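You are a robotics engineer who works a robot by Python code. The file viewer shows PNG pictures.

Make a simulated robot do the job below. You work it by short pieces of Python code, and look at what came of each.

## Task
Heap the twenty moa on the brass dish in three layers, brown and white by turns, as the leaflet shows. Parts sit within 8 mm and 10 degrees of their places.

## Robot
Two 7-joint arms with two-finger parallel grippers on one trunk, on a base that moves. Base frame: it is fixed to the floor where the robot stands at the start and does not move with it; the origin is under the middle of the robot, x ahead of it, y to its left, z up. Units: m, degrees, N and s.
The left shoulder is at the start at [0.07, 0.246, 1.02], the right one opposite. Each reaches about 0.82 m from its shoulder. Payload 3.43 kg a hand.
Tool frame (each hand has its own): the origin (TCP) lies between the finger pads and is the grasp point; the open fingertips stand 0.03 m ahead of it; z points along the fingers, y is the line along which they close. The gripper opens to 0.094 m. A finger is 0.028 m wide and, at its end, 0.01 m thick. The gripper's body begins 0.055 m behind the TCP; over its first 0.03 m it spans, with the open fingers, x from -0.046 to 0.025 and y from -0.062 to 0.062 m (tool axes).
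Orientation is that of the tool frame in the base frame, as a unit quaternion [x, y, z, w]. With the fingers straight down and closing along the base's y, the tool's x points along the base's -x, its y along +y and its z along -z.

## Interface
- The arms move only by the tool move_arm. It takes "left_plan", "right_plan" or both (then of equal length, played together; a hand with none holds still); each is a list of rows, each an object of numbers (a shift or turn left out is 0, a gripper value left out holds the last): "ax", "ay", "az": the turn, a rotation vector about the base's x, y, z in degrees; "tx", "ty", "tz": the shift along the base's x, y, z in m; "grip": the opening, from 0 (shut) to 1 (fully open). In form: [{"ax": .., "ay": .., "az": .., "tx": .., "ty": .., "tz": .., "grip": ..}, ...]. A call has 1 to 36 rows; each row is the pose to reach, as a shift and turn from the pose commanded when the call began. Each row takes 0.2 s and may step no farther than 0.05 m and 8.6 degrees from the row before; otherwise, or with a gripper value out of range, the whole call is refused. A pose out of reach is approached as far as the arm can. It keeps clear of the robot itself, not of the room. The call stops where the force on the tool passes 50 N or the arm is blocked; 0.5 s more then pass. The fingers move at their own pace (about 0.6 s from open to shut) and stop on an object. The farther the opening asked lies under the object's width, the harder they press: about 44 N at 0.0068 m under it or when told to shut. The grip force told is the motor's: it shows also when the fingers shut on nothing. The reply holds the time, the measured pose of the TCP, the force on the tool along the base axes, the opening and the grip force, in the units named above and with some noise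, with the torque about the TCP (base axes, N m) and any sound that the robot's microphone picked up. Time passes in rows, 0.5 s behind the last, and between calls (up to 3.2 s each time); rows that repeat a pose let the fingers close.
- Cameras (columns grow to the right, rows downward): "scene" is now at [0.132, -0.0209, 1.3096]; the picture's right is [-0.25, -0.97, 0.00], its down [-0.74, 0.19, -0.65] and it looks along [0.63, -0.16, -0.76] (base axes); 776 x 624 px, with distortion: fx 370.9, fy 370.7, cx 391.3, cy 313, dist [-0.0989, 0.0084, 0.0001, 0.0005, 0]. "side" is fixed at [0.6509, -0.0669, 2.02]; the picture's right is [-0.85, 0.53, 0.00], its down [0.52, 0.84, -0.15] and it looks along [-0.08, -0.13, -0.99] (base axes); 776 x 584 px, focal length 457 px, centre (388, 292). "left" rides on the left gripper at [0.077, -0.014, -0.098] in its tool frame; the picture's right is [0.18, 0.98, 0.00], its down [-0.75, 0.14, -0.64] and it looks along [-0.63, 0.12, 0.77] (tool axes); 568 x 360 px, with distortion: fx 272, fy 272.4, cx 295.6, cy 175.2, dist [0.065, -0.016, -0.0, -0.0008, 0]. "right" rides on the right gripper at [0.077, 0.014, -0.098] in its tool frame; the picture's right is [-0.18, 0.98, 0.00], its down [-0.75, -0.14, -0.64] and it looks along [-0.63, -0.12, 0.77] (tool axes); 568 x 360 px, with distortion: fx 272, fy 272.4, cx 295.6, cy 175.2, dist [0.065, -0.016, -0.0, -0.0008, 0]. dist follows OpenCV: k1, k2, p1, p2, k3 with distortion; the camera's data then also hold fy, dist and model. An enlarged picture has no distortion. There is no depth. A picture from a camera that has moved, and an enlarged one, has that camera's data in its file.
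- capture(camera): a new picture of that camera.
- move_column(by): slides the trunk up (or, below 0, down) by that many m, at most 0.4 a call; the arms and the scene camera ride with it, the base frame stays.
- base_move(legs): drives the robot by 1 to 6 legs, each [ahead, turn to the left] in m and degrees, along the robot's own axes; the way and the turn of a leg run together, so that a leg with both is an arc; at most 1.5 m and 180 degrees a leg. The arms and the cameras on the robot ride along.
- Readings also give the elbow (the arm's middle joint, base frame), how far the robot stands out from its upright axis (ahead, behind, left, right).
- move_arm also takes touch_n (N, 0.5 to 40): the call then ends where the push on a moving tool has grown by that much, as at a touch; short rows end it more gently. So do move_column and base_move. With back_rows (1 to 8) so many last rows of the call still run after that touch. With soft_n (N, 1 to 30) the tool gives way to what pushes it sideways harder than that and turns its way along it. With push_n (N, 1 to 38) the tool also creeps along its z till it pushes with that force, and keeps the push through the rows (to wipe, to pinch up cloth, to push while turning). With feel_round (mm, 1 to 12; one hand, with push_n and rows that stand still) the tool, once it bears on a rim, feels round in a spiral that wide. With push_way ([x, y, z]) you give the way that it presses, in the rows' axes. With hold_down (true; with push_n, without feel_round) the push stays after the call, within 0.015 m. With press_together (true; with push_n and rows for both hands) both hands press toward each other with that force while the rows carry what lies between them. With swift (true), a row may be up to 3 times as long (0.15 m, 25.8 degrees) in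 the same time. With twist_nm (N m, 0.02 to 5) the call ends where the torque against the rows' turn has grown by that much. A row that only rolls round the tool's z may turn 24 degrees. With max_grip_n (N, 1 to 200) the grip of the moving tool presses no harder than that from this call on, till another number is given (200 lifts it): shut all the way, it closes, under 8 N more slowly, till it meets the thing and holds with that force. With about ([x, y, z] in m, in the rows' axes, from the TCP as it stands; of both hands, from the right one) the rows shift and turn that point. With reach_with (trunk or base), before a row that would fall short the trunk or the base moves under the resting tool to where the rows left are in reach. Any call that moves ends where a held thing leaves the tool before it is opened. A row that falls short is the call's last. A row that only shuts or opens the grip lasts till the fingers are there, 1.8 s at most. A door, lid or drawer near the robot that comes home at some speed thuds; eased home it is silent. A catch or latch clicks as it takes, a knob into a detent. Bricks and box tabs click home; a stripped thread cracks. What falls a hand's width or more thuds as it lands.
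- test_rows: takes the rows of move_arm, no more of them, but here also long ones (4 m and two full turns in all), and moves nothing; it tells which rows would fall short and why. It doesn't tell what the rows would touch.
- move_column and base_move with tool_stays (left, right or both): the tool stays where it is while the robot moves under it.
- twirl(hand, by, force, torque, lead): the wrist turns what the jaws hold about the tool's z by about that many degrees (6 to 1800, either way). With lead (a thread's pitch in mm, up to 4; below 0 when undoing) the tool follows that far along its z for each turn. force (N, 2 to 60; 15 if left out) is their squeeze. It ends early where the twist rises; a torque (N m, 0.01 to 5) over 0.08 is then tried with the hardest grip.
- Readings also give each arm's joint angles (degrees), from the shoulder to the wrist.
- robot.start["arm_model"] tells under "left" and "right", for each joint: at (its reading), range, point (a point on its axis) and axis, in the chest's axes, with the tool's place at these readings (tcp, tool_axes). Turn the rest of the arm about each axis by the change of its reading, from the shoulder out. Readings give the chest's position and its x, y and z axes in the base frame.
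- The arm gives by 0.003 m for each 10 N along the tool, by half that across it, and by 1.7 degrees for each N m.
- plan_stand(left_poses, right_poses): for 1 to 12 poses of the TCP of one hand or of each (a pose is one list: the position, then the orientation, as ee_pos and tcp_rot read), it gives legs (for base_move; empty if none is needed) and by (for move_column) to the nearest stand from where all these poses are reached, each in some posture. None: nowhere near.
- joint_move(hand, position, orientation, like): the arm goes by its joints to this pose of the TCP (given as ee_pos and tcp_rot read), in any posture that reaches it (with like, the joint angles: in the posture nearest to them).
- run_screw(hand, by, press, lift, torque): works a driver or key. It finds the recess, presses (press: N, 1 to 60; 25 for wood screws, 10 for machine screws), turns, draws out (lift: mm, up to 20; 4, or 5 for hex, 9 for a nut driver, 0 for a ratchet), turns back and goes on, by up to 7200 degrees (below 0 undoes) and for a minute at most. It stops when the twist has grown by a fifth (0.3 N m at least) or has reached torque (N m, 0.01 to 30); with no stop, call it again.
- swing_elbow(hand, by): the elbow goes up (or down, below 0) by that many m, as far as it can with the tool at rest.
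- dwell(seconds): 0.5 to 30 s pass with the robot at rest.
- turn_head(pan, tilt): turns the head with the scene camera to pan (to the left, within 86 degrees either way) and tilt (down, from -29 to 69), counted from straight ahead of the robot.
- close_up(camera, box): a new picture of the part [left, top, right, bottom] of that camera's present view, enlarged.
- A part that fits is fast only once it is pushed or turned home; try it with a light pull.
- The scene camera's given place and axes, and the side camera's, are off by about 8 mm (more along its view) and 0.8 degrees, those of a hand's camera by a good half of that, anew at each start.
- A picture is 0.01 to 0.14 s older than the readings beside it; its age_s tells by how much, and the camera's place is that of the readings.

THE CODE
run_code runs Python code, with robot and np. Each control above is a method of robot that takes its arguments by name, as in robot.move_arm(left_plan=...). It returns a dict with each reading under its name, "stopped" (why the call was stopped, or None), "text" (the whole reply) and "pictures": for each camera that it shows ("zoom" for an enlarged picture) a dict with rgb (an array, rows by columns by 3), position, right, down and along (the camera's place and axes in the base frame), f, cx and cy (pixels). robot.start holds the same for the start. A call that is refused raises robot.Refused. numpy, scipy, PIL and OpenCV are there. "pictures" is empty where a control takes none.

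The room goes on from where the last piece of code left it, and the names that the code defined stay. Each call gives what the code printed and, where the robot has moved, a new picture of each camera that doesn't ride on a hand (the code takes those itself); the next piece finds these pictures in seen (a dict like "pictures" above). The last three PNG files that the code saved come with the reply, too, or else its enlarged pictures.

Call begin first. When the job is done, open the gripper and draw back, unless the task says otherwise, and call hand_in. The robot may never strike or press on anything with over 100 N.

Request:
begin()

```text
The code runs in /workdir/runs/start0.
time_s: 0.0
left_ee_pos: [0.5221, 0.1513, 1.0242]
left_tcp_rot: [0.0, 1.0, 0.0, 0.0]
left_ft_force: [-0.3, 0.5, -0.9]
left_moment: [-0.01, 0.01, 0.04]
left_grip_width: 0.094
left_gripper_force: 0.0
left_joint angles: [158.3, 0.6, 15.7, 85.4, 19.2, -87.8, 42.0]
left_elbow: [0.2012, 0.2424, 1.2784]
right_ee_pos: [0.3016, -0.1963, 1.1005]
right_tcp_rot: [0.0, 1.0, 0.0, 0.0]
right_ft_force: [-1.0, 0.5, 0.0]
right_moment: [-0.01, -0.01, -0.01]
right_grip_width: 0.0939
right_gripper_force: 0.1
right_joint angles: [159.3, 56.4, 68.6, 121.1, 93.0, 131.2, -163.8]
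right_elbow: [0.1445, -0.4708, 1.1861]
trunk travel left (down, up): [-0.6, 0.24]
robot x, y, heading: [-0.0034, 0.0004, -0.2]
stands out: [0.581, 0.272, 0.309, 0.544]
chest position: [0.0003, -0.0016, 1.0203]
chest axes: [[1.0, 0.0, -0.0001], [0.0, 1.0, 0.0001], [0.0001, -0.0001, 1.0]]
head pan, tilt: [-14.2, 49.3]
at 0 s; pictures: scene, side
```

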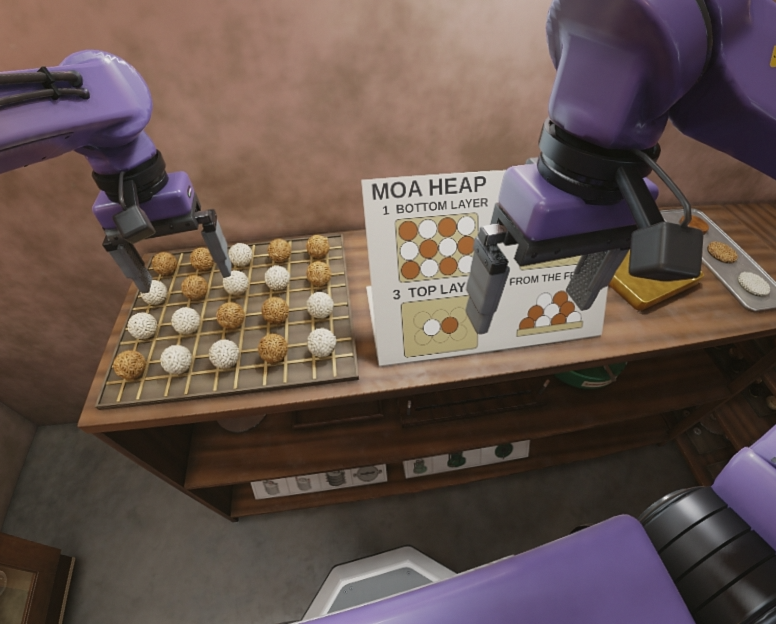

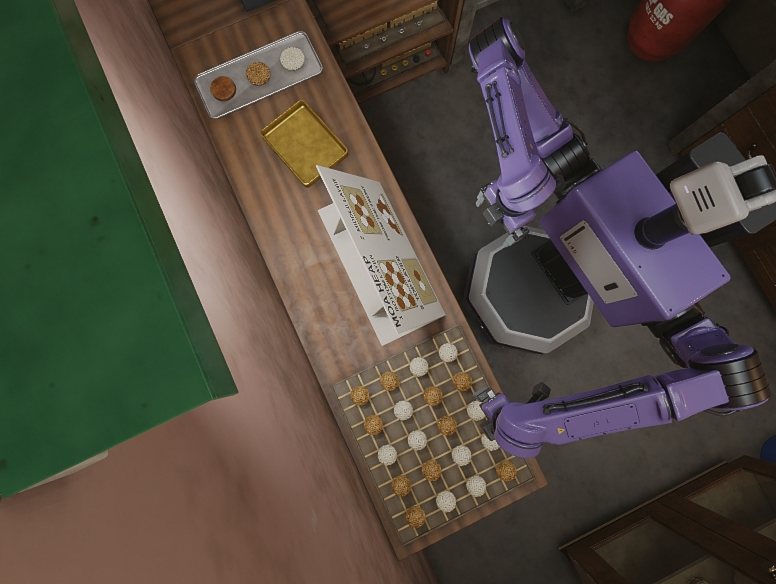

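```python
import json
print(robot.start.keys())
for k,v in robot.start.items():
    if k not in ('pictures','text'): print(k, v)
from PIL import Image
def sv(p,name):
    Image.fromarray(p['rgb']).save(name)
r=robot.close_up(camera='side',box=[180,10,380,210]); sv(r['pictures']['zoom'],'a.png')
print({k:v for k,v in r['pictures']['zoom'].items() if k!='rgb'}, r['pictures']['zoom']['rgb'].shape)
r=robot.close_up(camera='side',box=[300,150,480,360]); sv(r['pictures']['zoom'],'b.png')
r=robot.close_up(camera='scene',box=[350,160,630,380]); sv(r['pictures']['zoom'],'c.png')
```

```text
dict_keys(['stopped', 'text', 'time_s', 'left_ee_pos', 'left_tcp_rot', 'left_ft_force', 'left_moment', 'left_grip_width', 'left_gripper_force', 'left_joint angles', 'left_elbow', 'right_ee_pos', 'right_tcp_rot', 'right_ft_force', 'right_moment', 'right_grip_width', 'right_gripper_force', 'right_joint angles', 'right_elbow', 'trunk travel left (down, up)', 'robot x, y, heading', 'stands out', 'chest position', 'chest axes', 'head pan, tilt', 'pictures', 'arm_model'])
stopped None
time_s 0.0
left_ee_pos [0.5221, 0.1513, 1.0242]
left_tcp_rot [0.0, 1.0, 0.0, 0.0]
left_ft_force [-0.3, 0.5, -0.9]
left_moment [-0.01, 0.01, 0.04]
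left_grip_width 0.094
left_gripper_force 0.0
left_joint angles [158.3, 0.6, 15.7, 85.4, 19.2, -87.8, 42.0]
left_elbow [0.2012, 0.2424, 1.2784]
right_ee_pos [0.3016, -0.1963, 1.1005]
right_tcp_rot [0.0, 1.0, 0.0, 0.0]
right_ft_force [-1.0, 0.5, 0.0]
right_moment [-0.01, -0.01, -0.01]
right_grip_width 0.0939
right_gripper_force 0.1
right_joint angles [159.3, 56.4, 68.6, 121.1, 93.0, 131.2, -163.8]
right_elbow [0.1445, -0.4708, 1.1861]
trunk travel left (down, up) [-0.6, 0.24]
robot x, y, heading [-0.0034, 0.0004, -0.2]
stands out [0.581, 0.272, 0.309, 0.544]
chest position [0.0003, -0.0016, 1.0203]
chest axes [[1.0, 0.0, -0.0001], [0.0, 1.0, 0.0001], [0.0001, -0.0001, 1.0]]
head pan, tilt [-14.2, 49.3]
arm_model {'left': {'at': [158.28, 0.61, 15.73, 85.42, 19.16, -87.85, 42.01], 'range': [[-66.0, 170.0], [-23.0, 147.0], [-147.0, 147.0], [2.0, 144.0], [-164.0, 164.0], [-164.0, 164.0], [-172.0, 172.0]], 'point': [[0.0699, 0.1772, 0.0001], [0.0699, 0.2464, 0.0001], [0.102, 0.2473, 0.0808], [0.2035, 0.2414, 0.2586], [0.311, 0.2136, 0.2571], [0.5207, 0.1523, 0.1938], [0.5208, 0.1523, 0.1388]], 'axis': [[0.0, -1.0, 0.0001], [-0.9291, 0.0, 0.3699], [-0.3699, -0.0108, -0.929], [0.248, 0.9625, -0.1099], [-0.922, 0.2694, 0.2781], [-0.5796, -0.6434, 0.5002], [-0.0002, 0.0002, 1.0]], 'slides': [False, False, False, False, False, False, False], 'tcp': [0.5208, 0.1523, 0.0038], 'tool_axes': [[-1.0, -0.0001, -0.0002], [-0.0001, 1.0, -0.0002], [0.0002, -0.0002, -1.0]]}, 'right': {'at': [159.28, 56.43, 68.63, 121.13, 93.0, 131.17, -163.8], 'range': [[-66.0, 170.0], [-23.0, 147.0], [-147.0, 147.0], [2.0, 144.0], [-164.0, 164.0], [-164.0, 164.0], [-172.0, 172.0]], 'point': [[0.0699, -0.177, 0.0001], [0.0699, -0.2462, 0.0001], [0.0869, -0.3186, 0.045], [0.1448, -0.4721, 0.1676], [0.2047, -0.3921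, 0.2159], [0.3015, -0.1939, 0.2713], [0.3015, -0.1939, 0.2163]], 'axis': [[0.0, -1.0, 0.0001], [0.9354, 0.0, -0.3536], [0.1956, -0.8331, 0.5173], [-0.7637, 0.2016, 0.6133], [0.4255, 0.8716, 0.2434], [-0.2416, 0.8315, -0.5003], [0.0001, -0.0001, -1.0]], 'slides': [False, False, False, False, False, False, False], 'tcp': [0.3015, -0.1939, 0.0813], 'tool_axes': [[-1.0, 0.0, -0.0001], [0.0, 1.0, -0.0001], [0.0001, -0.0001, -1.0]]}}
{'position': array([ 0.6509, -0.0669,  2.02  ]), 'right': array([-0.8502,  0.5265,  0.    ]), 'down': array([ 0.5206,  0.8406, -0.1495]), 'along': array([-0.0787, -0.1271, -0.9888]), 'f': 1333.4, 'cx': 703.4, 'cy': 823.4, 'age_s': 0.037} (584, 776, 3)
at 0 s; pictures: a.png, b.png, c.png
```

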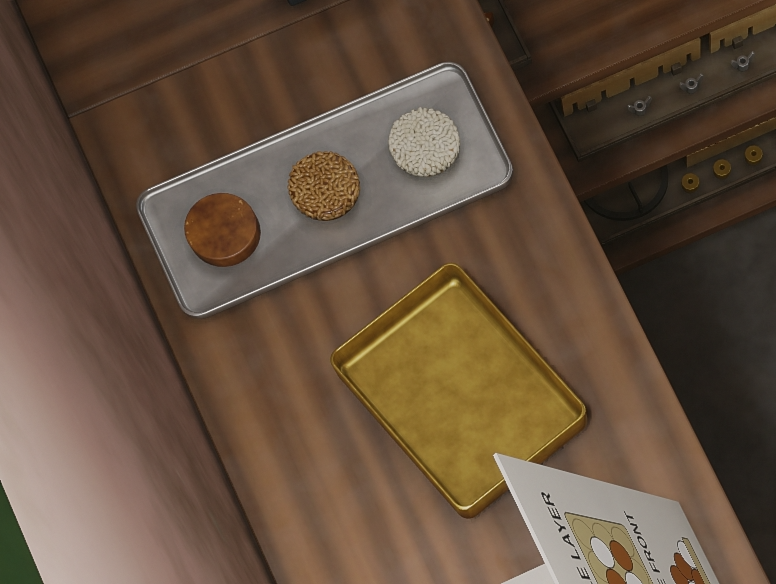

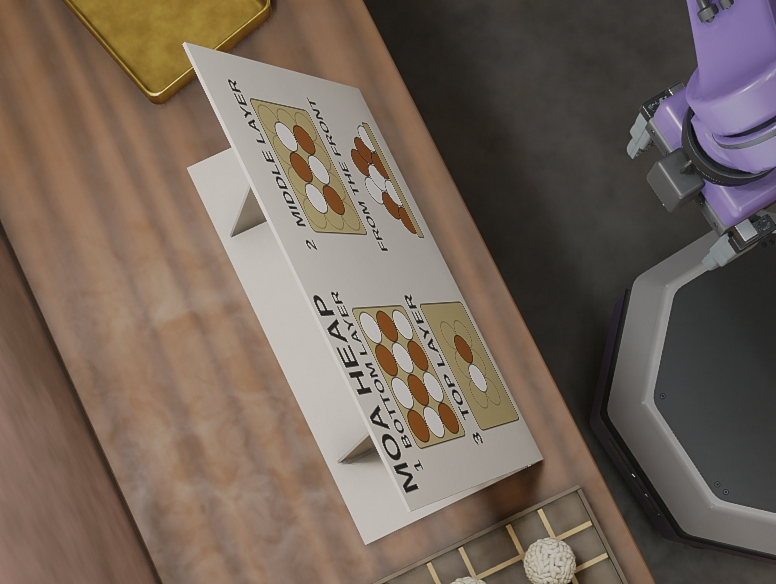

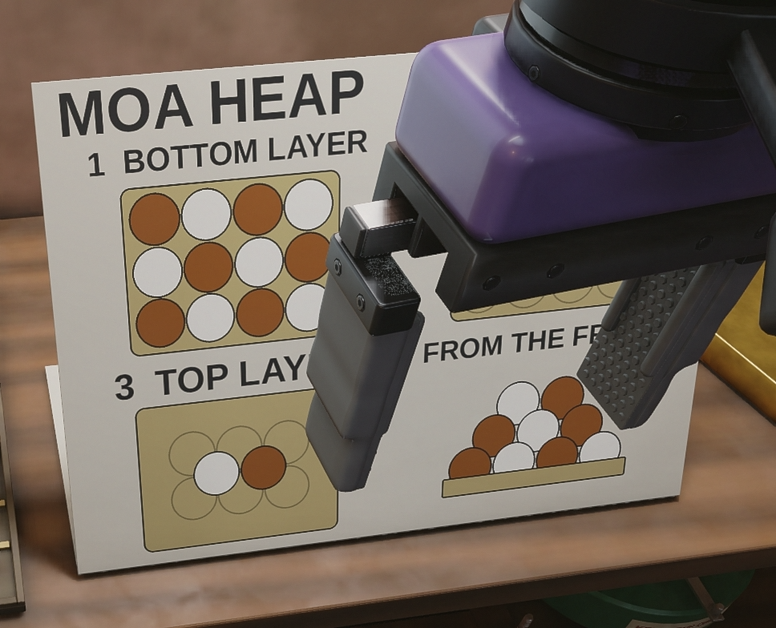

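```python
import cv2
from scipy.spatial.transform import Rotation as Rot
np.set_printoptions(precision=4,suppress=True,linewidth=160)
S=robot.start['pictures']
for k,v in S.items(): print(k,{a:b for a,b in v.items() if a!='rgb'})
def ray(p,u,v):
    if 'dist' in p and p['dist'] is not None:
        K=np.array([[p['f'],0,p['cx']],[0,p.get('fy',p['f']),p['cy']],[0,0,1.]])
        x,y=cv2.undistortPointsIter(np.array([[[u,v]]],float),K,np.array(p['dist'],float),None,None,(3,50,1e-9))[0,0]
    else:
        x,y=(u-p['cx'])/p['f'],(v-p['cy'])/p['f']
    d=np.array(p['along'])+x*np.array(p['right'])+y*np.array(p['down'])
    return np.array(p['position'],float),d/np.linalg.norm(d)
def proj(p,X):
    X=np.atleast_2d(np.array(X,float))-np.array(p['position'])
    c=np.stack([X@np.array(p['right']),X@np.array(p['down']),X@np.array(p['along'])],1)
    K=np.array([[p['f'],0,p['cx']],[0,p.get('fy',p['f']),p['cy']],[0,0,1.]])
    d=np.array(p['dist'],float) if 'dist' in p and p['dist'] is not None else np.zeros(5)
    return cv2.projectPoints(c,np.zeros(3),np.zeros(3),K,d)[0][:,0]
def onz(p,u,v,z):
    o,d=ray(p,u,v); return o+d*(z-o[2])/d[2]
def tri(obs):
    A=np.zeros((3,3));b=np.zeros(3);rs=[]
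    for p,u,v in obs:
        o,d=ray(p,u,v);M=np.eye(3)-np.outer(d,d);A+=M;b+=M@o;rs.append((o,M))
    X=np.linalg.solve(A,b)
    return X,[round(float(np.linalg.norm(M@(X-o))),4) for o,M in rs]
sc,sd=S['scene'],S['side']
for n,a,b in [('ball FR',(321,342),(448,352)),('ball FL',(129,365),(506,470)),('ball BR',(317,244),(360,396)),('ball BL',(163,264),(416,517)),('leaf TL',(362,180),(400,333)),('leaf BL',(379,364),(445,315)),('tablecorner',(78,426),(548,484)),('rackFR',(358,378),(459,324)),('rackFL',(96,407),(535,480)),('dishF',(642,311),(347,150))]:
    print(n,*tri([(sc,*a),(sd,*b)]))
```

```text
scene {'position': array([ 0.132 , -0.0209,  1.3096]), 'right': array([-0.2461, -0.9692,  0.    ]), 'down': array([-0.7351,  0.1867, -0.6518]), 'along': array([ 0.6317, -0.1604, -0.7584]), 'f': 370.9, 'cx': 391.3, 'cy': 313.0, 'fy': 370.7, 'dist': array([-0.0989,  0.0084,  0.0001,  0.0005,  0.    ]), 'model': 'radial', 'age_s': 0.041}
right {'position': array([ 0.224 , -0.1807,  1.1982]), 'right': array([ 0.1851,  0.9827, -0.0009]), 'down': array([ 0.7529, -0.1413,  0.6429]), 'along': array([ 0.6316, -0.1197, -0.766 ]), 'f': 272.0, 'cx': 295.6, 'cy': 175.2, 'fy': 272.4, 'dist': array([ 0.065 , -0.016 , -0.    , -0.0008,  0.    ]), 'model': 'radial', 'age_s': 0.036}
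left {'position': array([0.4439, 0.1371, 1.12  ]), 'right': array([-0.1839,  0.983 ,  0.0017]), 'down': array([0.753 , 0.1397, 0.6431]), 'along': array([ 0.6318,  0.1195, -0.7658]), 'f': 272.0, 'cx': 295.6, 'cy': 175.2, 'fy': 272.4, 'dist': array([ 0.065 , -0.016 , -0.    , -0.0008,  0.    ]), 'model': 'radial', 'age_s': 0.046}
side {'position': array([ 0.6509, -0.0669,  2.02  ]), 'right': array([-0.8502,  0.5265,  0.    ]), 'down': array([ 0.5206,  0.8406, -0.1495]), 'along': array([-0.0787, -0.1271, -0.9888]), 'f': 456.6, 'cx': 388.0, 'cy': 292.0, 'age_s': 0.037}
ball FR [ 0.5059 -0.001   0.8218] [0.0035, 0.0035]
ball FL [0.5407 0.3212 0.8152] [0.0008, 0.0008]
ball BR [ 0.7587 -0.025   0.8227] [0.0043, 0.0043]
ball BL [0.7928 0.2992 0.8139] [0.0034, 0.0034]
leaf TL [ 0.5985 -0.1005  1.0448] [0.0031, 0.0031]
leaf BL [ 0.4568 -0.0865  0.7974] [0.0038, 0.0038]
tablecorner [0.4655 0.4165 0.7787] [0.0016, 0.0016]
rackFR [ 0.4381 -0.0473  0.7996] [0.0029, 0.0029]
rackFL [0.4899 0.387  0.7867] [0.0023, 0.0023]
dishF [ 0.4458 -0.6235  0.7887] [0.0145, 0.0145]
at 0 s; pictures: none, as the robot has not moved
```

```python
sv(S['left'],'a.png');sv(S['right'],'b.png')
z=0.79
for n,uv,zz in [('dish corners',(302,101),.81),('',(347,150),.81),('',(308,186),.81),('',(261,132),.81),('leaf top R',(317,165),1.04),('leaf top L',(400,333),1.04),('leaf base R back',(318,210),z),('leaf base L back',(382,344),z),('leaf front R',(378,183),z),('leaf front L',(445,315),z),('table front',(303,0),z),('table front',(548,484),z),('table back',(170,50),z),('table back',(403,559),z),('base front',(468,300),0.25),('base front',(478,250),0.25),('base',(497,342),0.25),('base',(546,353),0.25),('tray',(323,68),.8),('tray',(213,118),.8)]:
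    print(n,onz(sd,*uv,zz))
```

```text
dish corners [ 0.4728 -0.8218  0.81  ]
 [ 0.44   -0.6265  0.81  ]
 [ 0.5867 -0.5926  0.81  ]
 [ 0.619 -0.801  0.81 ]
leaf top R [ 0.5564 -0.525   1.04  ]
leaf top L [ 0.5978 -0.1038  1.04  ]
leaf base R back [ 0.5974 -0.5257  0.79  ]
leaf base L back [ 0.6408 -0.1137  0.79  ]
leaf front R [ 0.413  -0.5048  0.79  ]
leaf front L [ 0.4551 -0.0904  0.79  ]
table front [ 0.302  -1.1172  0.79  ]
table front [0.4664 0.4136 0.79  ]
table back [ 0.7203 -1.1812  0.79  ]
table back [0.877  0.3694 0.79  ]
base front [ 0.2607 -0.1028  0.25  ]
base front [ 0.1169 -0.2496  0.25  ]
base [0.2553 0.0927 0.25  ]
base [0.1186 0.2268 0.25  ]
tray [ 0.367  -0.8857  0.8   ]
tray [ 0.7147 -0.9169  0.8   ]
at 0 s; pictures: a.png, b.png
```

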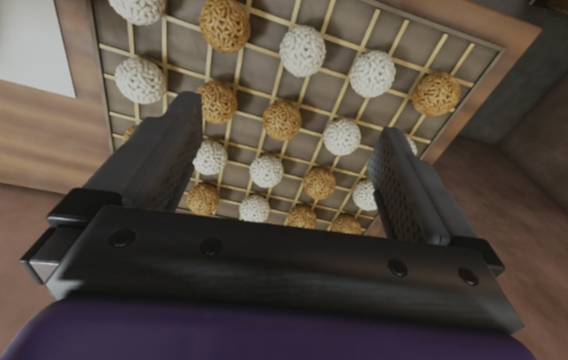

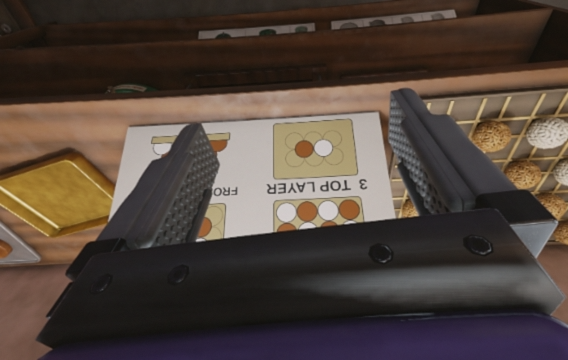

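```python
last=dict(robot.start)
cmd={h:[np.array(robot.start[h+'_ee_pos'],float),Rot.from_quat(robot.start[h+'_tcp_rot'])] for h in('left','right')}
def upd(r):
    global last
    last=r
    return r
def meas(h,r=None):
    r=r or last
    return np.array(r[h+'_ee_pos'],float),Rot.from_quat(r[h+'_tcp_rot'])
def sync(h=None):
    for hh in ([h] if h else ['left','right']): cmd[hh]=list(meas(hh))
def rows_to(h,wps,step=0.04,astep=7.,grip=None,minrows=1):
    p0,R0=cmd[h]; p,R=p0,R0; rows=[]
    for w in wps:
        q=np.array(w[0],float); Q=w[1] if len(w)>1 and w[1] is not None else R
        dv=(Q*R.inv()).as_rotvec()
        n=int(max(minrows,np.ceil(np.linalg.norm(q-p)/step),np.ceil(np.degrees(np.linalg.norm(dv))/astep)))
        for i in range(1,n+1):
            t=i/n; pp=p+(q-p)*t; RR=Rot.from_rotvec(dv*t)*R
            a=np.degrees((RR*R0.inv()).as_rotvec()); d=pp-p0
            row=dict(tx=float(d[0]),ty=float(d[1]),tz=float(d[2]),ax=float(a[0]),ay=float(a[1]),az=float(a[2]))
            if grip is not None: row['grip']=float(grip)
            rows.append(row)
        p,R=q,Q
    return rows,p,R
def show(h,r=None):
    r=r or last
    print(h,'pos',r[h+'_ee_pos'],'rot',r[h+'_tcp_rot'],'F',r[h+'_ft_force'],'w',r[h+'_grip_width'],'gf',r[h+'_gripper_force'],'elb',r[h+'_elbow'],'q',r[h+'_joint angles'],'stop',r['stopped'])
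def go(h,wps,step=0.04,astep=7.,grip=None,hold=0,quiet=False,minrows=1,**kw):
    rows,p,R=rows_to(h,wps,step,astep,grip,minrows)
    rows+= [rows[-1]]*hold
    assert len(rows)<=36,len(rows)
    r=upd(robot.move_arm(**{h+'_plan':rows},**kw))
    cmd[h]=[p,R]
    pm,Rm=meas(h)
    if r['stopped'] or np.linalg.norm(pm-p)>0.006:
        print('!!',h,'stopped',r['stopped'],'err',pm-p); sync(h)
    if not quiet: show(h)
    return r
DOWN=Rot.from_quat([0,1,0,0])
def Rz(a): return Rot.from_euler('z',a,degrees=True)
r=go('left',[([0.40,0.20,1.20],DOWN)])
print(r['text'])
r=go('right',[([0.30,-0.25,1.15],DOWN),([0.30,-0.50,1.15],DOWN)])
r=robot.close_up(camera='scene',box=[350,160,630,380]); sv(r['pictures']['zoom'],'c.png')
```

```text
left pos [0.3993, 0.2021, 1.2015] rot [0.0, 1.0, -0.001, 0.002] F [0.0, 0.3, -0.4] w 0.094 gf 0.1 elb [0.1351, 0.3783, 1.2716] q [169.9, 30.8, 44.4, 86.5, 19.8, -134.6, 86.3] stop None
time_s: 1.8
left_ee_pos: [0.3993, 0.2021, 1.2015]
left_tcp_rot: [0.0, 1.0, -0.001, 0.002]
left_ft_force: [0.0, 0.3, -0.4]
left_moment: [0.0, -0.02, 0.03]
left_grip_width: 0.094
left_gripper_force: 0.1
left_joint angles: [169.9, 30.8, 44.4, 86.5, 19.8, -134.6, 86.3]
left_elbow: [0.1351, 0.3783, 1.2716]
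right_ee_pos: [0.3018, -0.1962, 1.1005]
right_tcp_rot: [0.0, 1.0, 0.0, 0.0]
right_ft_force: [0.1, 0.1, 0.6]
right_moment: [0.06, 0.01, 0.01]
right_grip_width: 0.0939
right_gripper_force: 0.0
right_joint angles: [159.3, 56.4, 68.6, 121.1, 93.0, 131.2, -163.9]
right_elbow: [0.1445, -0.4708, 1.1861]
left joints allow a turn about the tool's z of: [290.0, -80.0]
trunk travel left (down, up): [-0.6, 0.24]
robot x, y, heading: [-0.0034, 0.0004, -0.2]
stands out: [0.449, 0.272, 0.457, 0.544]
chest position: [0.0003, -0.0015, 1.02]
chest axes: [[1.0, 0.0, -0.0001], [0.0, 1.0, 0.0], [0.0001, 0.0, 1.0]]
head pan, tilt: [-14.2, 49.3]
!! right stopped None err [-0.0011  0.2821 -0.0272]
right pos [0.2989, -0.2179, 1.1228] rot [0.0, 1.0, 0.0, 0.0] F [0.2, -0.3, 0.0] w 0.0939 gf 0.0 elb [0.1231, -0.4761, 1.1892] q [166.7, 57.5, 62.4, 118.3, 90.7, 136.9, -172.6] stop None
at 3 s; pictures: scene, side, c.png
```

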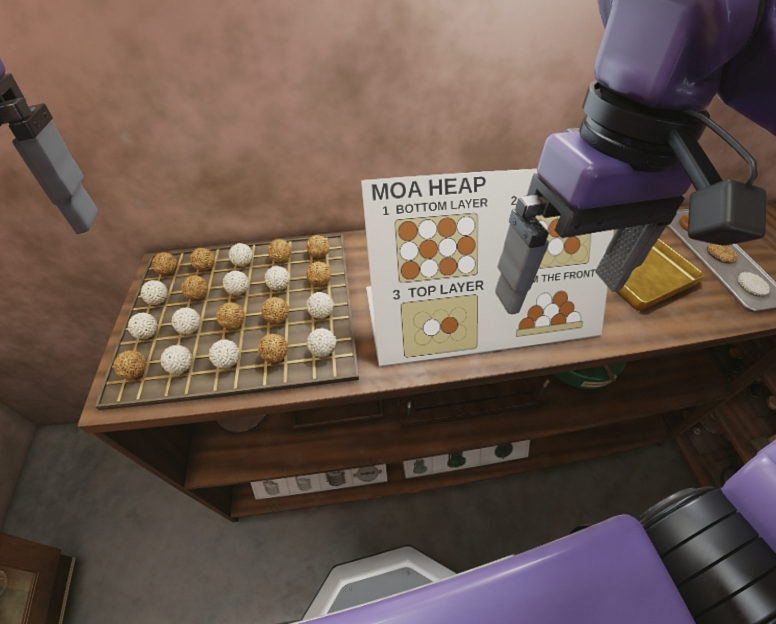

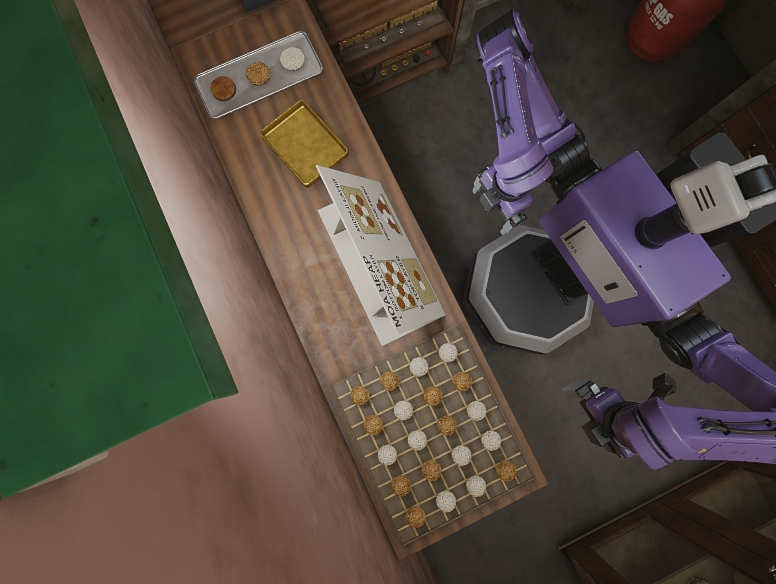

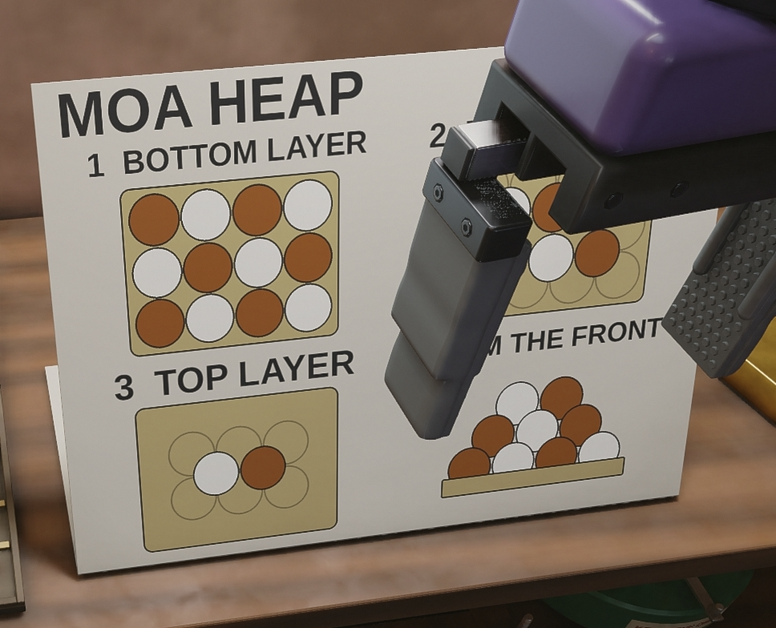

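```python
print(last['text'])
AM=robot.start['arm_model']
def fk(h,q,allpts=False):
    m=AM[h]; Rm=np.eye(3); t=np.zeros(3); pts=[]; axs=[]
    for i in range(7):
        p=Rm@np.array(m['point'][i])+t; a=Rm@np.array(m['axis'][i]); a=a/np.linalg.norm(a)
        pts.append(p); axs.append(a)
        Ri=Rot.from_rotvec(a*np.radians(q[i]-m['at'][i])).as_matrix()
        Rm=Ri@Rm; t=Ri@(t-p)+p
    tcp=Rm@np.array(m['tcp'])+t; Rt=Rm@np.array(m['tool_axes']).T
    return (tcp,Rt,np.array(pts),np.array(axs)) if allpts else (tcp,Rt)
for h in('left','right'):
    print(h,fk(h,last[h+'_joint angles'])[0]+last['chest position'],last[h+'_ee_pos'])
    print(fk(h,[0]*7,True))
def ik(h,p,R,q0,iters=80,mid=0.0):
    q=np.array(q0,float); lo,hi=np.array(AM[h]['range']).T; Rm=R.as_matrix()
    for it in range(iters):
        t,Rt,pts,axs=fk(h,q,True)
        e=np.r_[p-t,0.2*Rot.from_matrix(Rm@Rt.T).as_rotvec()]
        if np.linalg.norm(e)<2e-4 and (mid==0 or it>25): break
        J=np.vstack([np.cross(axs,t-pts).T,0.2*axs.T])
        Ji=J.T@np.linalg.inv(J@J.T+2e-4*np.eye(6))
        dq=Ji@e
        if mid and it<iters-15:
            g=-((q-(lo+hi)/2)/((hi-lo)/2))**5
            dq+=(np.eye(7)-np.linalg.pinv(J)@J)@g*mid
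        dq=np.degrees(dq); s=np.abs(dq).max()
        if s>20: dq*=20/s
        q=np.clip(q+dq,lo,hi)
    return q,np.linalg.norm(e)
```

```text
time_s: 2.6
left_ee_pos: [0.3982, 0.2018, 1.1991]
left_tcp_rot: [0.0, 1.0, 0.0, 0.0]
left_ft_force: [0.7, 0.4, -1.0]
left_moment: [-0.01, 0.03, -0.02]
left_grip_width: 0.094
left_gripper_force: 0.0
left_joint angles: [169.8, 30.8, 44.4, 86.6, 19.8, -134.5, 86.4]
left_elbow: [0.1377, 0.3776, 1.2719]
right_ee_pos: [0.2989, -0.2179, 1.1228]
right_tcp_rot: [0.0, 1.0, 0.0, 0.0]
right_ft_force: [0.2, -0.3, 0.0]
right_moment: [-0.02, 0.02, -0.01]
right_grip_width: 0.0939
right_gripper_force: 0.0
right_joint angles: [166.7, 57.5, 62.4, 118.3, 90.7, 136.9, -172.6]
right_elbow: [0.1231, -0.4761, 1.1892]
right hand out of reach, approached as far as the arm can: row 1 (row 1: joint 7 at its end (1 is at the shoulder); short by 0.005 m and 0.0 degrees)
right joints allow a turn about the tool's z of: [340.0, 0.0]
trunk travel left (down, up): [-0.6, 0.24]
robot x, y, heading: [-0.0034, 0.0004, -0.2]
stands out: [0.449, 0.272, 0.457, 0.551]
chest position: [0.0, -0.0014, 1.0208]
chest axes: [[1.0, 0.0, 0.0003], [0.0, 1.0, -0.0001], [-0.0003, 0.0001, 1.0]]
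head pan, tilt: [-14.2, 49.3]
left [0.3988 0.201  1.1992] [0.3982, 0.2018, 1.1991]
(array([ 0.07  ,  0.2464, -0.8139]), array([[-1.    ,  0.0001,  0.0002],
       [ 0.0001,  1.    , -0.0001],
       [-0.0002, -0.0001, -1.    ]]), array([[ 0.0699,  0.1772,  0.0001],
       [ 0.0699,  0.2464,  0.0001],
       [ 0.0699,  0.2464, -0.0868],
       [ 0.0403,  0.2463, -0.2894],
       [ 0.07  ,  0.2464, -0.3965],
       [ 0.0699,  0.2463, -0.6239],
       [ 0.07  ,  0.2464, -0.6789]]), array([[ 0.    , -1.    ,  0.0001],
       [ 1.    , -0.    ,  0.0002],
       [-0.0002,  0.    ,  1.    ],
       [ 0.0001,  1.    , -0.0001],
       [-0.0001,  0.0002,  1.    ],
       [-0.0002, -0.8659,  0.5003],
       [-0.0002,  0.0001,  1.    ]]))
right [ 0.2997 -0.2186  1.123 ] [0.2989, -0.2179, 1.1228]
(array([ 0.0699, -0.2461, -0.8138]), array([[-1.    , -0.    ,  0.0001],
       [-0.    ,  1.    ,  0.    ],
       [-0.0001,  0.    , -1.    ]]), array([[ 0.0699, -0.177 ,  0.0001],
       [ 0.0699, -0.2462,  0.0001],
       [ 0.0699, -0.2462, -0.0868],
       [ 0.0402, -0.2462, -0.2894],
       [ 0.0698, -0.2462, -0.3964],
       [ 0.0699, -0.2461, -0.6238],
       [ 0.0699, -0.2461, -0.6788]]), array([[ 0.    , -1.    ,  0.0001],
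       [-1.    ,  0.    , -0.0002],
       [ 0.0002, -0.0001, -1.    ],
       [-0.    ,  1.    ,  0.    ],
       [ 0.0001,  0.0001, -1.    ],
       [ 0.0001, -0.8659, -0.5002],
       [ 0.0001,  0.    , -1.    ]]))
at 3 s; pictures: none, as the robot has not moved
```

```python
def tochest(p,R,b):
    Q=Rz(-b[2]); return Q.apply(np.array(p)-[b[0],b[1],b[3]]),Q*R
def tool(yaw,tilt=0):
    # yaw: turn about base z from DOWN ; tilt>0: fingers point away (toward tool -x, i.e. base +x at yaw 0)
    return Rz(yaw)*Rot.from_euler('y',-tilt,degrees=True)*DOWN
print(tool(0,30).as_matrix())
q0=[150,20,20,70,20,-85,45]
for b in [(0.08,-0.15,-6,1.02),(0.08,-0.15,-6,1.12),(0.08,-0.2,-6,1.08),(0.08,-0.25,-6,1.08)]:
    print('stand',b)
    for n,h,p,R in [('BL','left',(0.793,0.30,0.84),tool(10,25)),('BL40','left',(0.793,0.30,0.84),tool(10,40)),('BR','left',(0.76,-0.025,0.84),tool(-6,20)),('FL','left',(0.54,0.32,0.84),tool(-6,0)),('FR','left',(0.506,0,0.84),tool(-6,0)),
        ('FR r','right',(0.506,0,0.84),tool(-6,0)),('FR r2','right',(0.506,0,0.84),tool(40,0)),('dishBR','right',(0.59,-0.78,0.84),tool(-54,0)),('dishBR','right',(0.59,-0.78,0.84),tool(36,0)),('dishBL','right',(0.57,-0.62,0.84),tool(36,0)),('dishBL','right',(0.57,-0.62,0.84),tool(-54,0))]:
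        q,e=ik(h,*tochest(p,R,b),q0,mid=0.1); print('  ',n,q.round(0),round(e,4))
```

```text
[[-0.866  0.     0.5  ]
 [ 0.     1.     0.   ]
 [-0.5    0.    -0.866]]
stand (0.08, -0.15, -6, 1.02)
   BL [125.  33.   4.  58. -12. -46.  12.] 0.0
   BL40 [132.  33.  -4.  74. -24. -16.  10.] 0.0
   BR [129.   4.  14.  75. -13. -43.  32.] 0.0
   FL [163.  33. -28. 104. -11. -55.  -5.] 0.0
   FR [158.  13.  15. 125. -17. -46.  44.] 0.0
   FR r [118. -23.  62.  66. -24. -82.  98.] 0.0001
   FR r2 [117. -22.  64.  66. -27. -84.  54.] 0.0
   dishBR [120.  35.  -3.  44.   9. -84.  45.] 0.0
   dishBR [118.  44.  19.  44. -12. -89. -36.] 0.0
   dishBL [141.  41.  12.  86. -26. -72. -15.] 0.0
   dishBL [141.  21.  -8.  86.   2. -61.  54.] 0.0
stand (0.08, -0.15, -6, 1.12)
   BL [110.  34.   8.  54. -13. -36.   8.] 0.0
   BL40 [116.  34.   1.  69. -25.  -7.   7.] 0.0
   BR [117.   1.  11.  72. -15. -32.  29.] 0.0
   FL [150.  43. -21. 102. -26. -43.  -0.] 0.0
   FR [142.   4.  11. 123. -20. -26.  38.] 0.0
   FR r [ 99. -23.  63.  64. -44. -79. 102.] 0.0
   FR r2 [ 99. -23.  63.  64. -44. -80.  56.] 0.0
   dishBR [106.  36.   2.  40.   8. -75.  40.] 0.0
   dishBR [104.  43.  22.  40. -12. -78. -43.] 0.0
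   dishBL [127.  39.  11.  84. -29. -57. -21.] 0.0
   dishBL [128.  23.  -6.  84.  -1. -49.  49.] 0.0
stand (0.08, -0.2, -6, 1.08)
   BL [111.  39.  10.  47. -10. -45.   4.] 0.0
   BL40 [120.  43.   5.  64. -24. -16.   1.] 0.0
   BR [124.   8.  10.  77. -15. -34.  24.] 0.0
   FL [156.  43. -27.  96. -18. -52.  -9.] 0.0
   FR [151.  13.   5. 126. -21. -33.  33.] 0.0
   FR r [  87.  -23.   83.   50.  -57. -101.  110.] 0.0651
   FR r2 [  86.  -23.   84.   50.  -58. -102.   65.] 0.0647
   dishBR [121.  32.  -4.  59.   4. -68.  44.] 0.0
   dishBR [120.  44.  16.  59. -19. -74. -33.] 0.0
   dishBL [134.  35.  11.  91. -28. -59. -13.] 0.0
   dishBL [135.  17.  -5.  91.   0. -50.  55.] 0.0
stand (0.08, -0.25, -6, 1.08)
   BL [100.  41.  18.  29.  -4. -56.  -2.] 0.0
   BL40 [114.  49.  15.  54. -21. -24.  -7.] 0.0
   BR [125.  14.   8.  78. -15. -34.  18.] 0.0
   FL [154.  48. -29.  87. -16. -57. -14.] 0.0
   FR [153.  18.  -2. 127. -24. -33.  27.] 0.0
   FR r [  83.  -23.   87.   38.  -61. -105.  110.] 0.1784
   FR r2 [  83.  -23.   87.   38.  -62. -105.   64.] 0.1784
   dishBR [126.  28.  -5.  70.   3. -62.  48.] 0.0
   dishBR [125.  42.  14.  70. -23. -69. -27.] 0.0
   dishBL [135.  29.  13.  96. -27. -56.  -8.] 0.0
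   dishBL [136.  12.  -2.  96.   1. -47.  60.] 0.0
at 3 s; pictures: none, as the robot has not moved
```

```python
for uv,zz in [((235,521),0),((660,440),0),((680,440),0),((78,426),.79),((700,346),.79)]:
    print(uv,onz(sc,*uv,zz))
r=upd(robot.move_column(by=0.15)); sync(); print(r['text'])
b=(0,0,0,last['chest position'][2])
q,e=ik('right',*tochest([0.42,-0.52,1.22],DOWN,b),q0,mid=0.1);print(q,e)
r=upd(robot.joint_move(hand='right',position=[0.42,-0.52,1.22],orientation=[0,1,0,0],like=q.tolist())); sync(); show('right')
r=robot.close_up(camera='scene',box=[330,200,630,430]); sv(r['pictures']['zoom'],'c.png')
```

```text
(235, 521) [0.4824 0.4154 0.    ]
(660, 440) [ 0.3559 -1.1292  0.    ]
(680, 440) [ 0.3304 -1.2096  0.    ]
(78, 426) [0.4588 0.4055 0.79  ]
(700, 346) [ 0.3471 -0.6623  0.79  ]
time_s: 4.7
left_ee_pos: [0.3983, 0.2021, 1.3479]
left_tcp_rot: [0.0, 1.0, 0.0, 0.0]
left_ft_force: [0.7, -0.4, 0.5]
left_moment: [0.02, -0.02, 0.01]
left_grip_width: 0.094
left_gripper_force: 0.0
left_joint angles: [169.6, 31.0, 44.7, 86.6, 19.7, -134.7, 86.7]
left_elbow: [0.1366, 0.376, 1.4228]
right_ee_pos: [0.2999, -0.2168, 1.2718]
right_tcp_rot: [0.0, 1.0, 0.0, 0.0]
right_ft_force: [0.3, 0.3, -0.3]
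right_moment: [0.0, -0.02, -0.03]
right_grip_width: 0.0939
right_gripper_force: 0.1
right_joint angles: [167.0, 57.2, 62.0, 118.2, 90.8, 136.7, -172.6]
right_elbow: [0.1253, -0.4769, 1.3416]
trunk travel left (down, up): [-0.75, 0.09]
robot x, y, heading: [-0.0034, 0.0004, -0.2]
stands out: [0.449, 0.272, 0.458, 0.55]
chest position: [-0.0009, 0.0014, 1.1697]
chest axes: [[1.0, 0.0, 0.0003], [0.0, 1.0, -0.0001], [-0.0003, 0.0001, 1.0]]
head pan, tilt: [-14.2, 49.3]
[169.8039  13.9536 -32.6937  83.7187  23.0207 -96.0615  -4.6807] 4.6750434898440426e-05
right pos [0.4197, -0.5201, 1.2205] rot [-0.001, 1.0, -0.001, 0.0] F [-0.4, -0.2, -0.9] w 0.0939 gf 0.1 elb [0.1438, -0.33, 1.4412] q [169.4, 13.5, -33.1, 83.7, 23.7, -96.0, -5.3] stop None
at 11 s; pictures: scene, side, c.png
```

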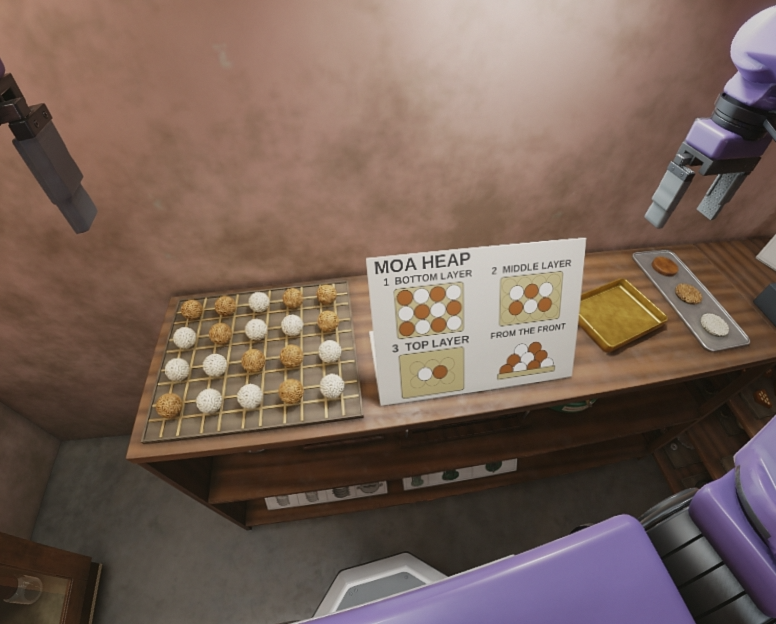

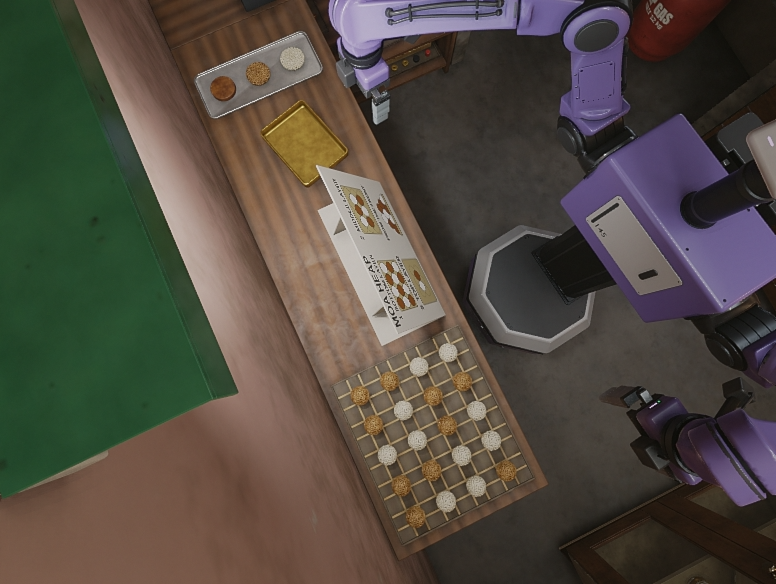

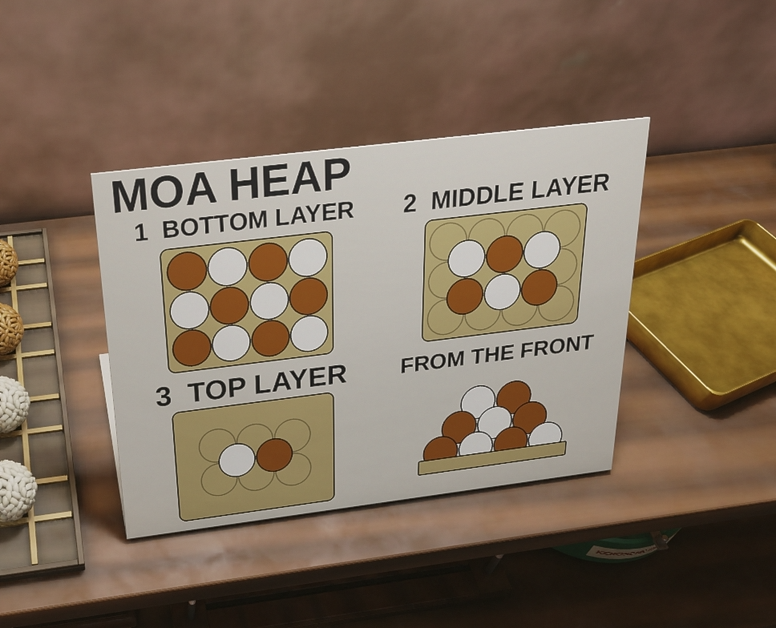

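```python
def margin(h,q):
    lo,hi=np.array(AM[h]['range']).T
    return min((q-lo).min(),(hi-q).min())
for y in(-0.10,-0.13,-0.16):
  for hd in(-6,4,14):
    b=(0.085+0.107*(y+0.15),y,hd,1.08); out=[]
    for n,h,p,R in [('BL','left',(0.793,0.30,0.84),tool(10,30)),('BR','left',(0.76,-0.025,0.84),tool(-6,20)),('FR','left',(0.506,0,0.84),tool(-6,0)),
        ('FRr','right',(0.506,0,0.84),tool(0,0)),('dBR','right',(0.59,-0.78,0.84),tool(-36,0)),('dBR','right',(0.59,-0.78,0.84),tool(54,0))]:
        q,e=ik(h,*tochest(p,R,b),q0,mid=0.1,iters=50); out.append('%s q2=%.0f q3=%.0f q4=%.0f e=%.3f'%(n,q[1],q[2],q[3],e))
    print(np.round(b,3),' | '.join(out))
```

```text
[ 0.09 -0.1  -6.    1.08] BL q2=27 q3=-1 q4=72 e=0.000 | BR q2=-3 q3=14 q4=73 e=0.000 | FR q2=2 q3=20 q4=123 e=0.000 | FRr q2=-19 q3=53 q4=81 e=0.000 | dBR q2=39 q3=14 q4=11 e=0.000 | dBR q2=40 q3=32 q4=11 e=0.000
[ 0.09 -0.1   4.    1.08] BL q2=16 q3=8 q4=57 e=0.000 | BR q2=-11 q3=24 q4=55 e=0.000 | FR q2=-2 q3=29 q4=113 e=0.000 | FRr q2=-14 q3=43 q4=92 e=0.000 | dBR q2=56 q3=-0 q4=41 e=0.000 | dBR q2=64 q3=20 q4=41 e=0.000
[ 0.09 -0.1  14.    1.08] BL q2=3 q3=17 q4=29 e=0.000 | BR q2=-23 q3=38 q4=21 e=0.008 | FR q2=-7 q3=37 q4=102 e=0.000 | FRr q2=-10 q3=34 q4=103 e=0.000 | dBR q2=65 q3=-29 q4=49 e=0.000 | dBR q2=70 q3=-23 q4=49 e=0.000
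[ 0.087 -0.13  -6.     1.08 ] BL q2=32 q3=1 q4=68 e=0.000 | BR q2=0 q3=12 q4=75 e=0.000 | FR q2=5 q3=15 q4=125 e=0.000 | FRr q2=-22 q3=57 q4=73 e=0.000 | dBR q2=39 q3=6 q4=38 e=0.000 | dBR q2=46 q3=25 q4=38 e=0.000
[ 0.087 -0.13   4.     1.08 ] BL q2=19 q3=10 q4=52 e=0.000 | BR q2=-8 q3=22 q4=57 e=0.000 | FR q2=0 q3=25 q4=115 e=0.000 | FRr q2=-16 q3=46 q4=85 e=0.000 | dBR q2=54 q3=-7 q4=53 e=0.000 | dBR q2=65 q3=16 q4=53 e=0.000
[ 0.087 -0.13  14.     1.08 ] BL q2=3 q3=24 q4=11 e=0.002 | BR q2=-20 q3=30 q4=28 e=0.000 | FR q2=-5 q3=34 q4=104 e=0.000 | FRr q2=-12 q3=37 q4=97 e=0.000 | dBR q2=58 q3=-36 q4=60 e=0.000 | dBR q2=62 q3=-33 q4=60 e=0.000
[ 0.084 -0.16  -6.     1.08 ] BL q2=36 q3=4 q4=63 e=0.000 | BR q2=4 q3=11 q4=76 e=0.000 | FR q2=8 q3=11 q4=126 e=0.000 | FRr q2=-23 q3=67 q4=64 e=0.001 | dBR q2=38 q3=2 q4=49 e=0.000 | dBR q2=47 q3=23 q4=49 e=0.000
[ 0.084 -0.16   4.     1.08 ] BL q2=22 q3=13 q4=45 e=0.000 | BR q2=-5 q3=21 q4=59 e=0.000 | FR q2=3 q3=22 q4=116 e=0.000 | FRr q2=-18 q3=50 q4=77 e=0.000 | dBR q2=51 q3=-11 q4=61 e=0.000 | dBR q2=66 q3=12 q4=61 e=0.000
[ 0.084 -0.16  14.     1.08 ] BL q2=7 q3=19 q4=21 e=0.014 | BR q2=-17 q3=29 q4=31 e=0.000 | FR q2=-2 q3=31 q4=105 e=0.000 | FRr q2=-14 q3=39 q4=90 e=0.000 | dBR q2=53 q3=-39 q4=68 e=0.000 | dBR q2=57 q3=-36 q4=68 e=0.000
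at 11 s; pictures: none, as the robot has not moved
```

```python
r=upd(robot.turn_head(pan=-80,tilt=35))
print(r['pictures'].keys())
```

```text
dict_keys([])
at 13 s; pictures: scene, side
```

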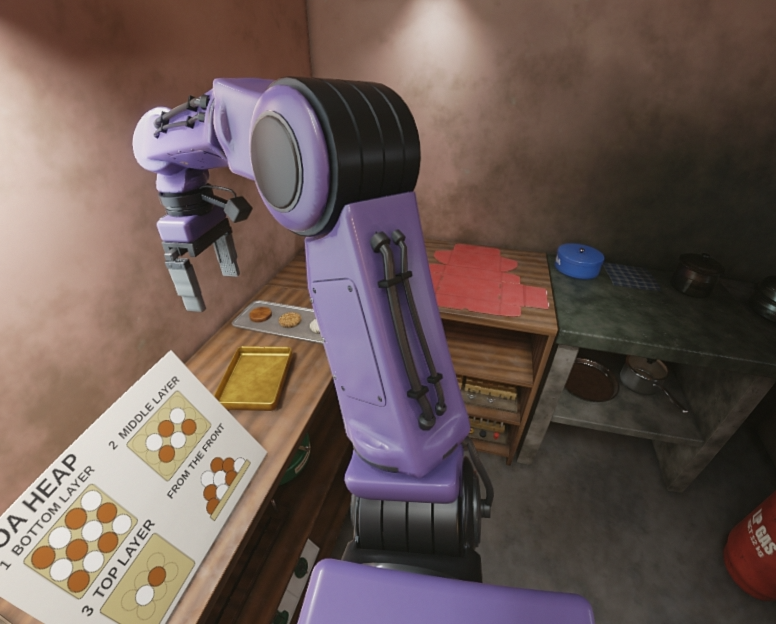

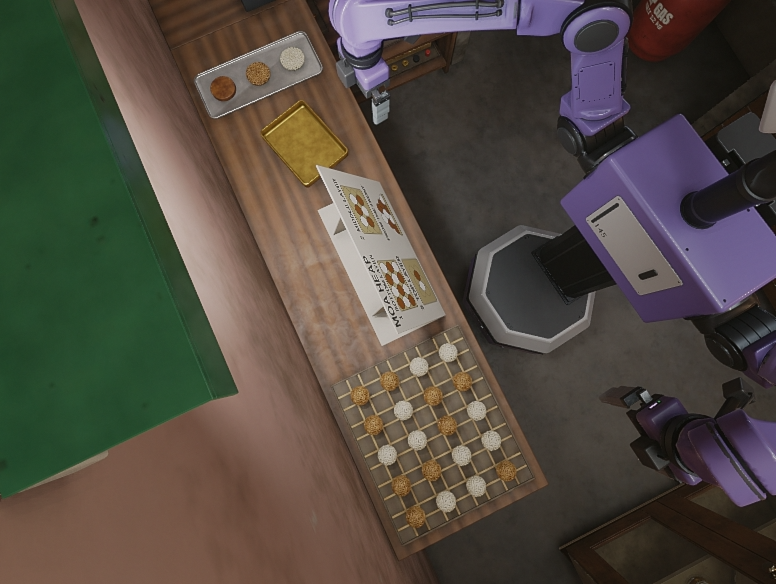

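```python
r=upd(robot.turn_head(pan=-10,tilt=50))
r=upd(robot.base_move(legs=[[0,-55],[0.158,0],[0,58]])); sync(); print(r['text'])
```

```text
time_s: 21.0
left_ee_pos: [0.4796, 0.0886, 1.349]
left_tcp_rot: [-0.019, 1.0, 0.001, 0.0]
left_ft_force: [0.5, -0.8, -0.1]
left_moment: [0.0, -0.01, 0.01]
left_grip_width: 0.094
left_gripper_force: 0.2
left_joint angles: [169.6, 30.8, 44.6, 86.5, 19.7, -134.5, 86.5]
left_elbow: [0.211, 0.2542, 1.4233]
right_ee_pos: [0.5277, -0.6324, 1.2191]
right_tcp_rot: [-0.022, 1.0, 0.0, -0.001]
right_ft_force: [-0.5, 0.2, -0.8]
right_moment: [0.01, 0.01, -0.01]
right_grip_width: 0.0939
right_gripper_force: 0.1
right_joint angles: [169.5, 13.5, -33.2, 83.9, 23.6, -95.9, -5.4]
right_elbow: [0.2445, -0.4502, 1.4396]
trunk travel left (down, up): [-0.75, 0.09]
robot x, y, heading: [0.0893, -0.129, 1.9]
stands out: [0.466, 0.272, 0.456, 0.583]
chest position: [0.0892, -0.129, 1.1703]
chest axes: [[0.9992, 0.0391, -0.0001], [-0.0391, 0.9992, 0.0006], [0.0002, -0.0006, 1.0]]
head pan, tilt: [-10.1, 49.9]
at 21 s; pictures: scene, side
```

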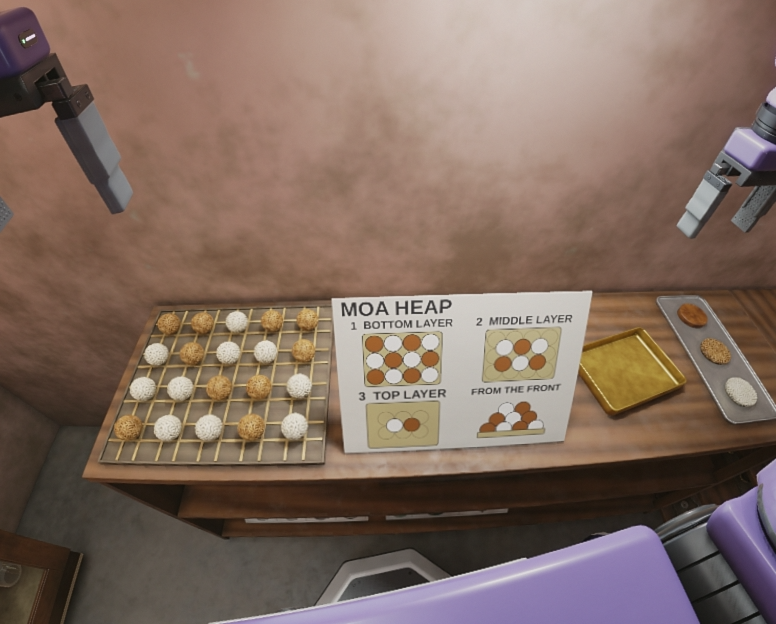

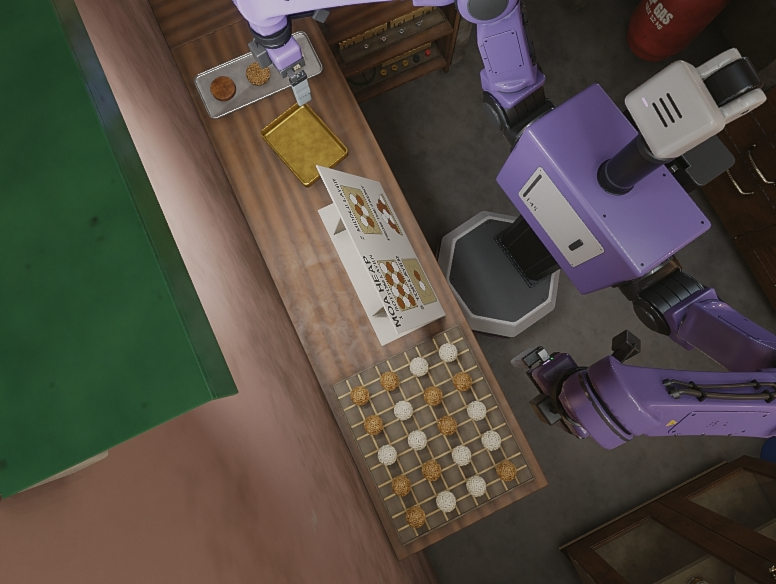

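```python
r=upd(robot.move_column(by=-0.08)); sync()
go('right',[([0.50,-0.71,1.12],tool(9.5)),([0.50,-0.71,0.97],tool(9.5))])
go('left',[([0.55,0.12,1.10],tool(-6)),([0.60,0.14,1.0],tool(-6))])
def cap(c):
    r=upd(robot.capture(camera=c)); p=r['pictures'][c]
    if c in('left','right'): p['tcp']=meas(c,r); p['w']=r[c+'_grip_width']; p['hand']=c
    return p
def big(p,name,s=2):
    Image.fromarray(cv2.resize(p['rgb'],None,fx=s,fy=s,interpolation=cv2.INTER_CUBIC)).save(name)
pr=cap('right');big(pr,'a.png');pl=cap('left');big(pl,'b.png')
print({k:v for k,v in pr.items() if k!='rgb'})
```

```text
right pos [0.5, -0.7105, 0.9706] rot [-0.083, 0.997, 0.0, -0.002] F [0.3, 0.1, 0.1] w 0.0939 gf 0.0 elb [0.3177, -0.4777, 1.3178] q [151.4, 18.3, -47.0, 90.9, 29.3, -67.4, -43.9] stop None
left pos [0.6009, 0.1396, 1.0] rot [0.051, 0.999, -0.002, 0.0] F [-0.2, -0.1, 0.2] w 0.094 gf 0.1 elb [0.3163, 0.3207, 1.2129] q [129.9, 46.5, 54.3, 96.0, -33.2, -100.2, 62.3] stop None
Traceback (most recent call last):
  File "code11", line 11, in <module>
    pr=cap('right');big(pr,'a.png');pl=cap('left');big(pl,'b.png')
  File "code11", line 7, in cap
    if c in('left','right'): p['tcp']=meas(c,r); p['w']=r[c+'_grip_width']; p['hand']=c
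                                      ~~~~^^^^^
  File "code4", line 10, in meas
    return np.array(r[h+'_ee_pos'],float),Rot.from_quat(r[h+'_tcp_rot'])
                    ~^^^^^^^^^^^^^
KeyError: 'right_ee_pos'
at 27 s; pictures: scene, side
```

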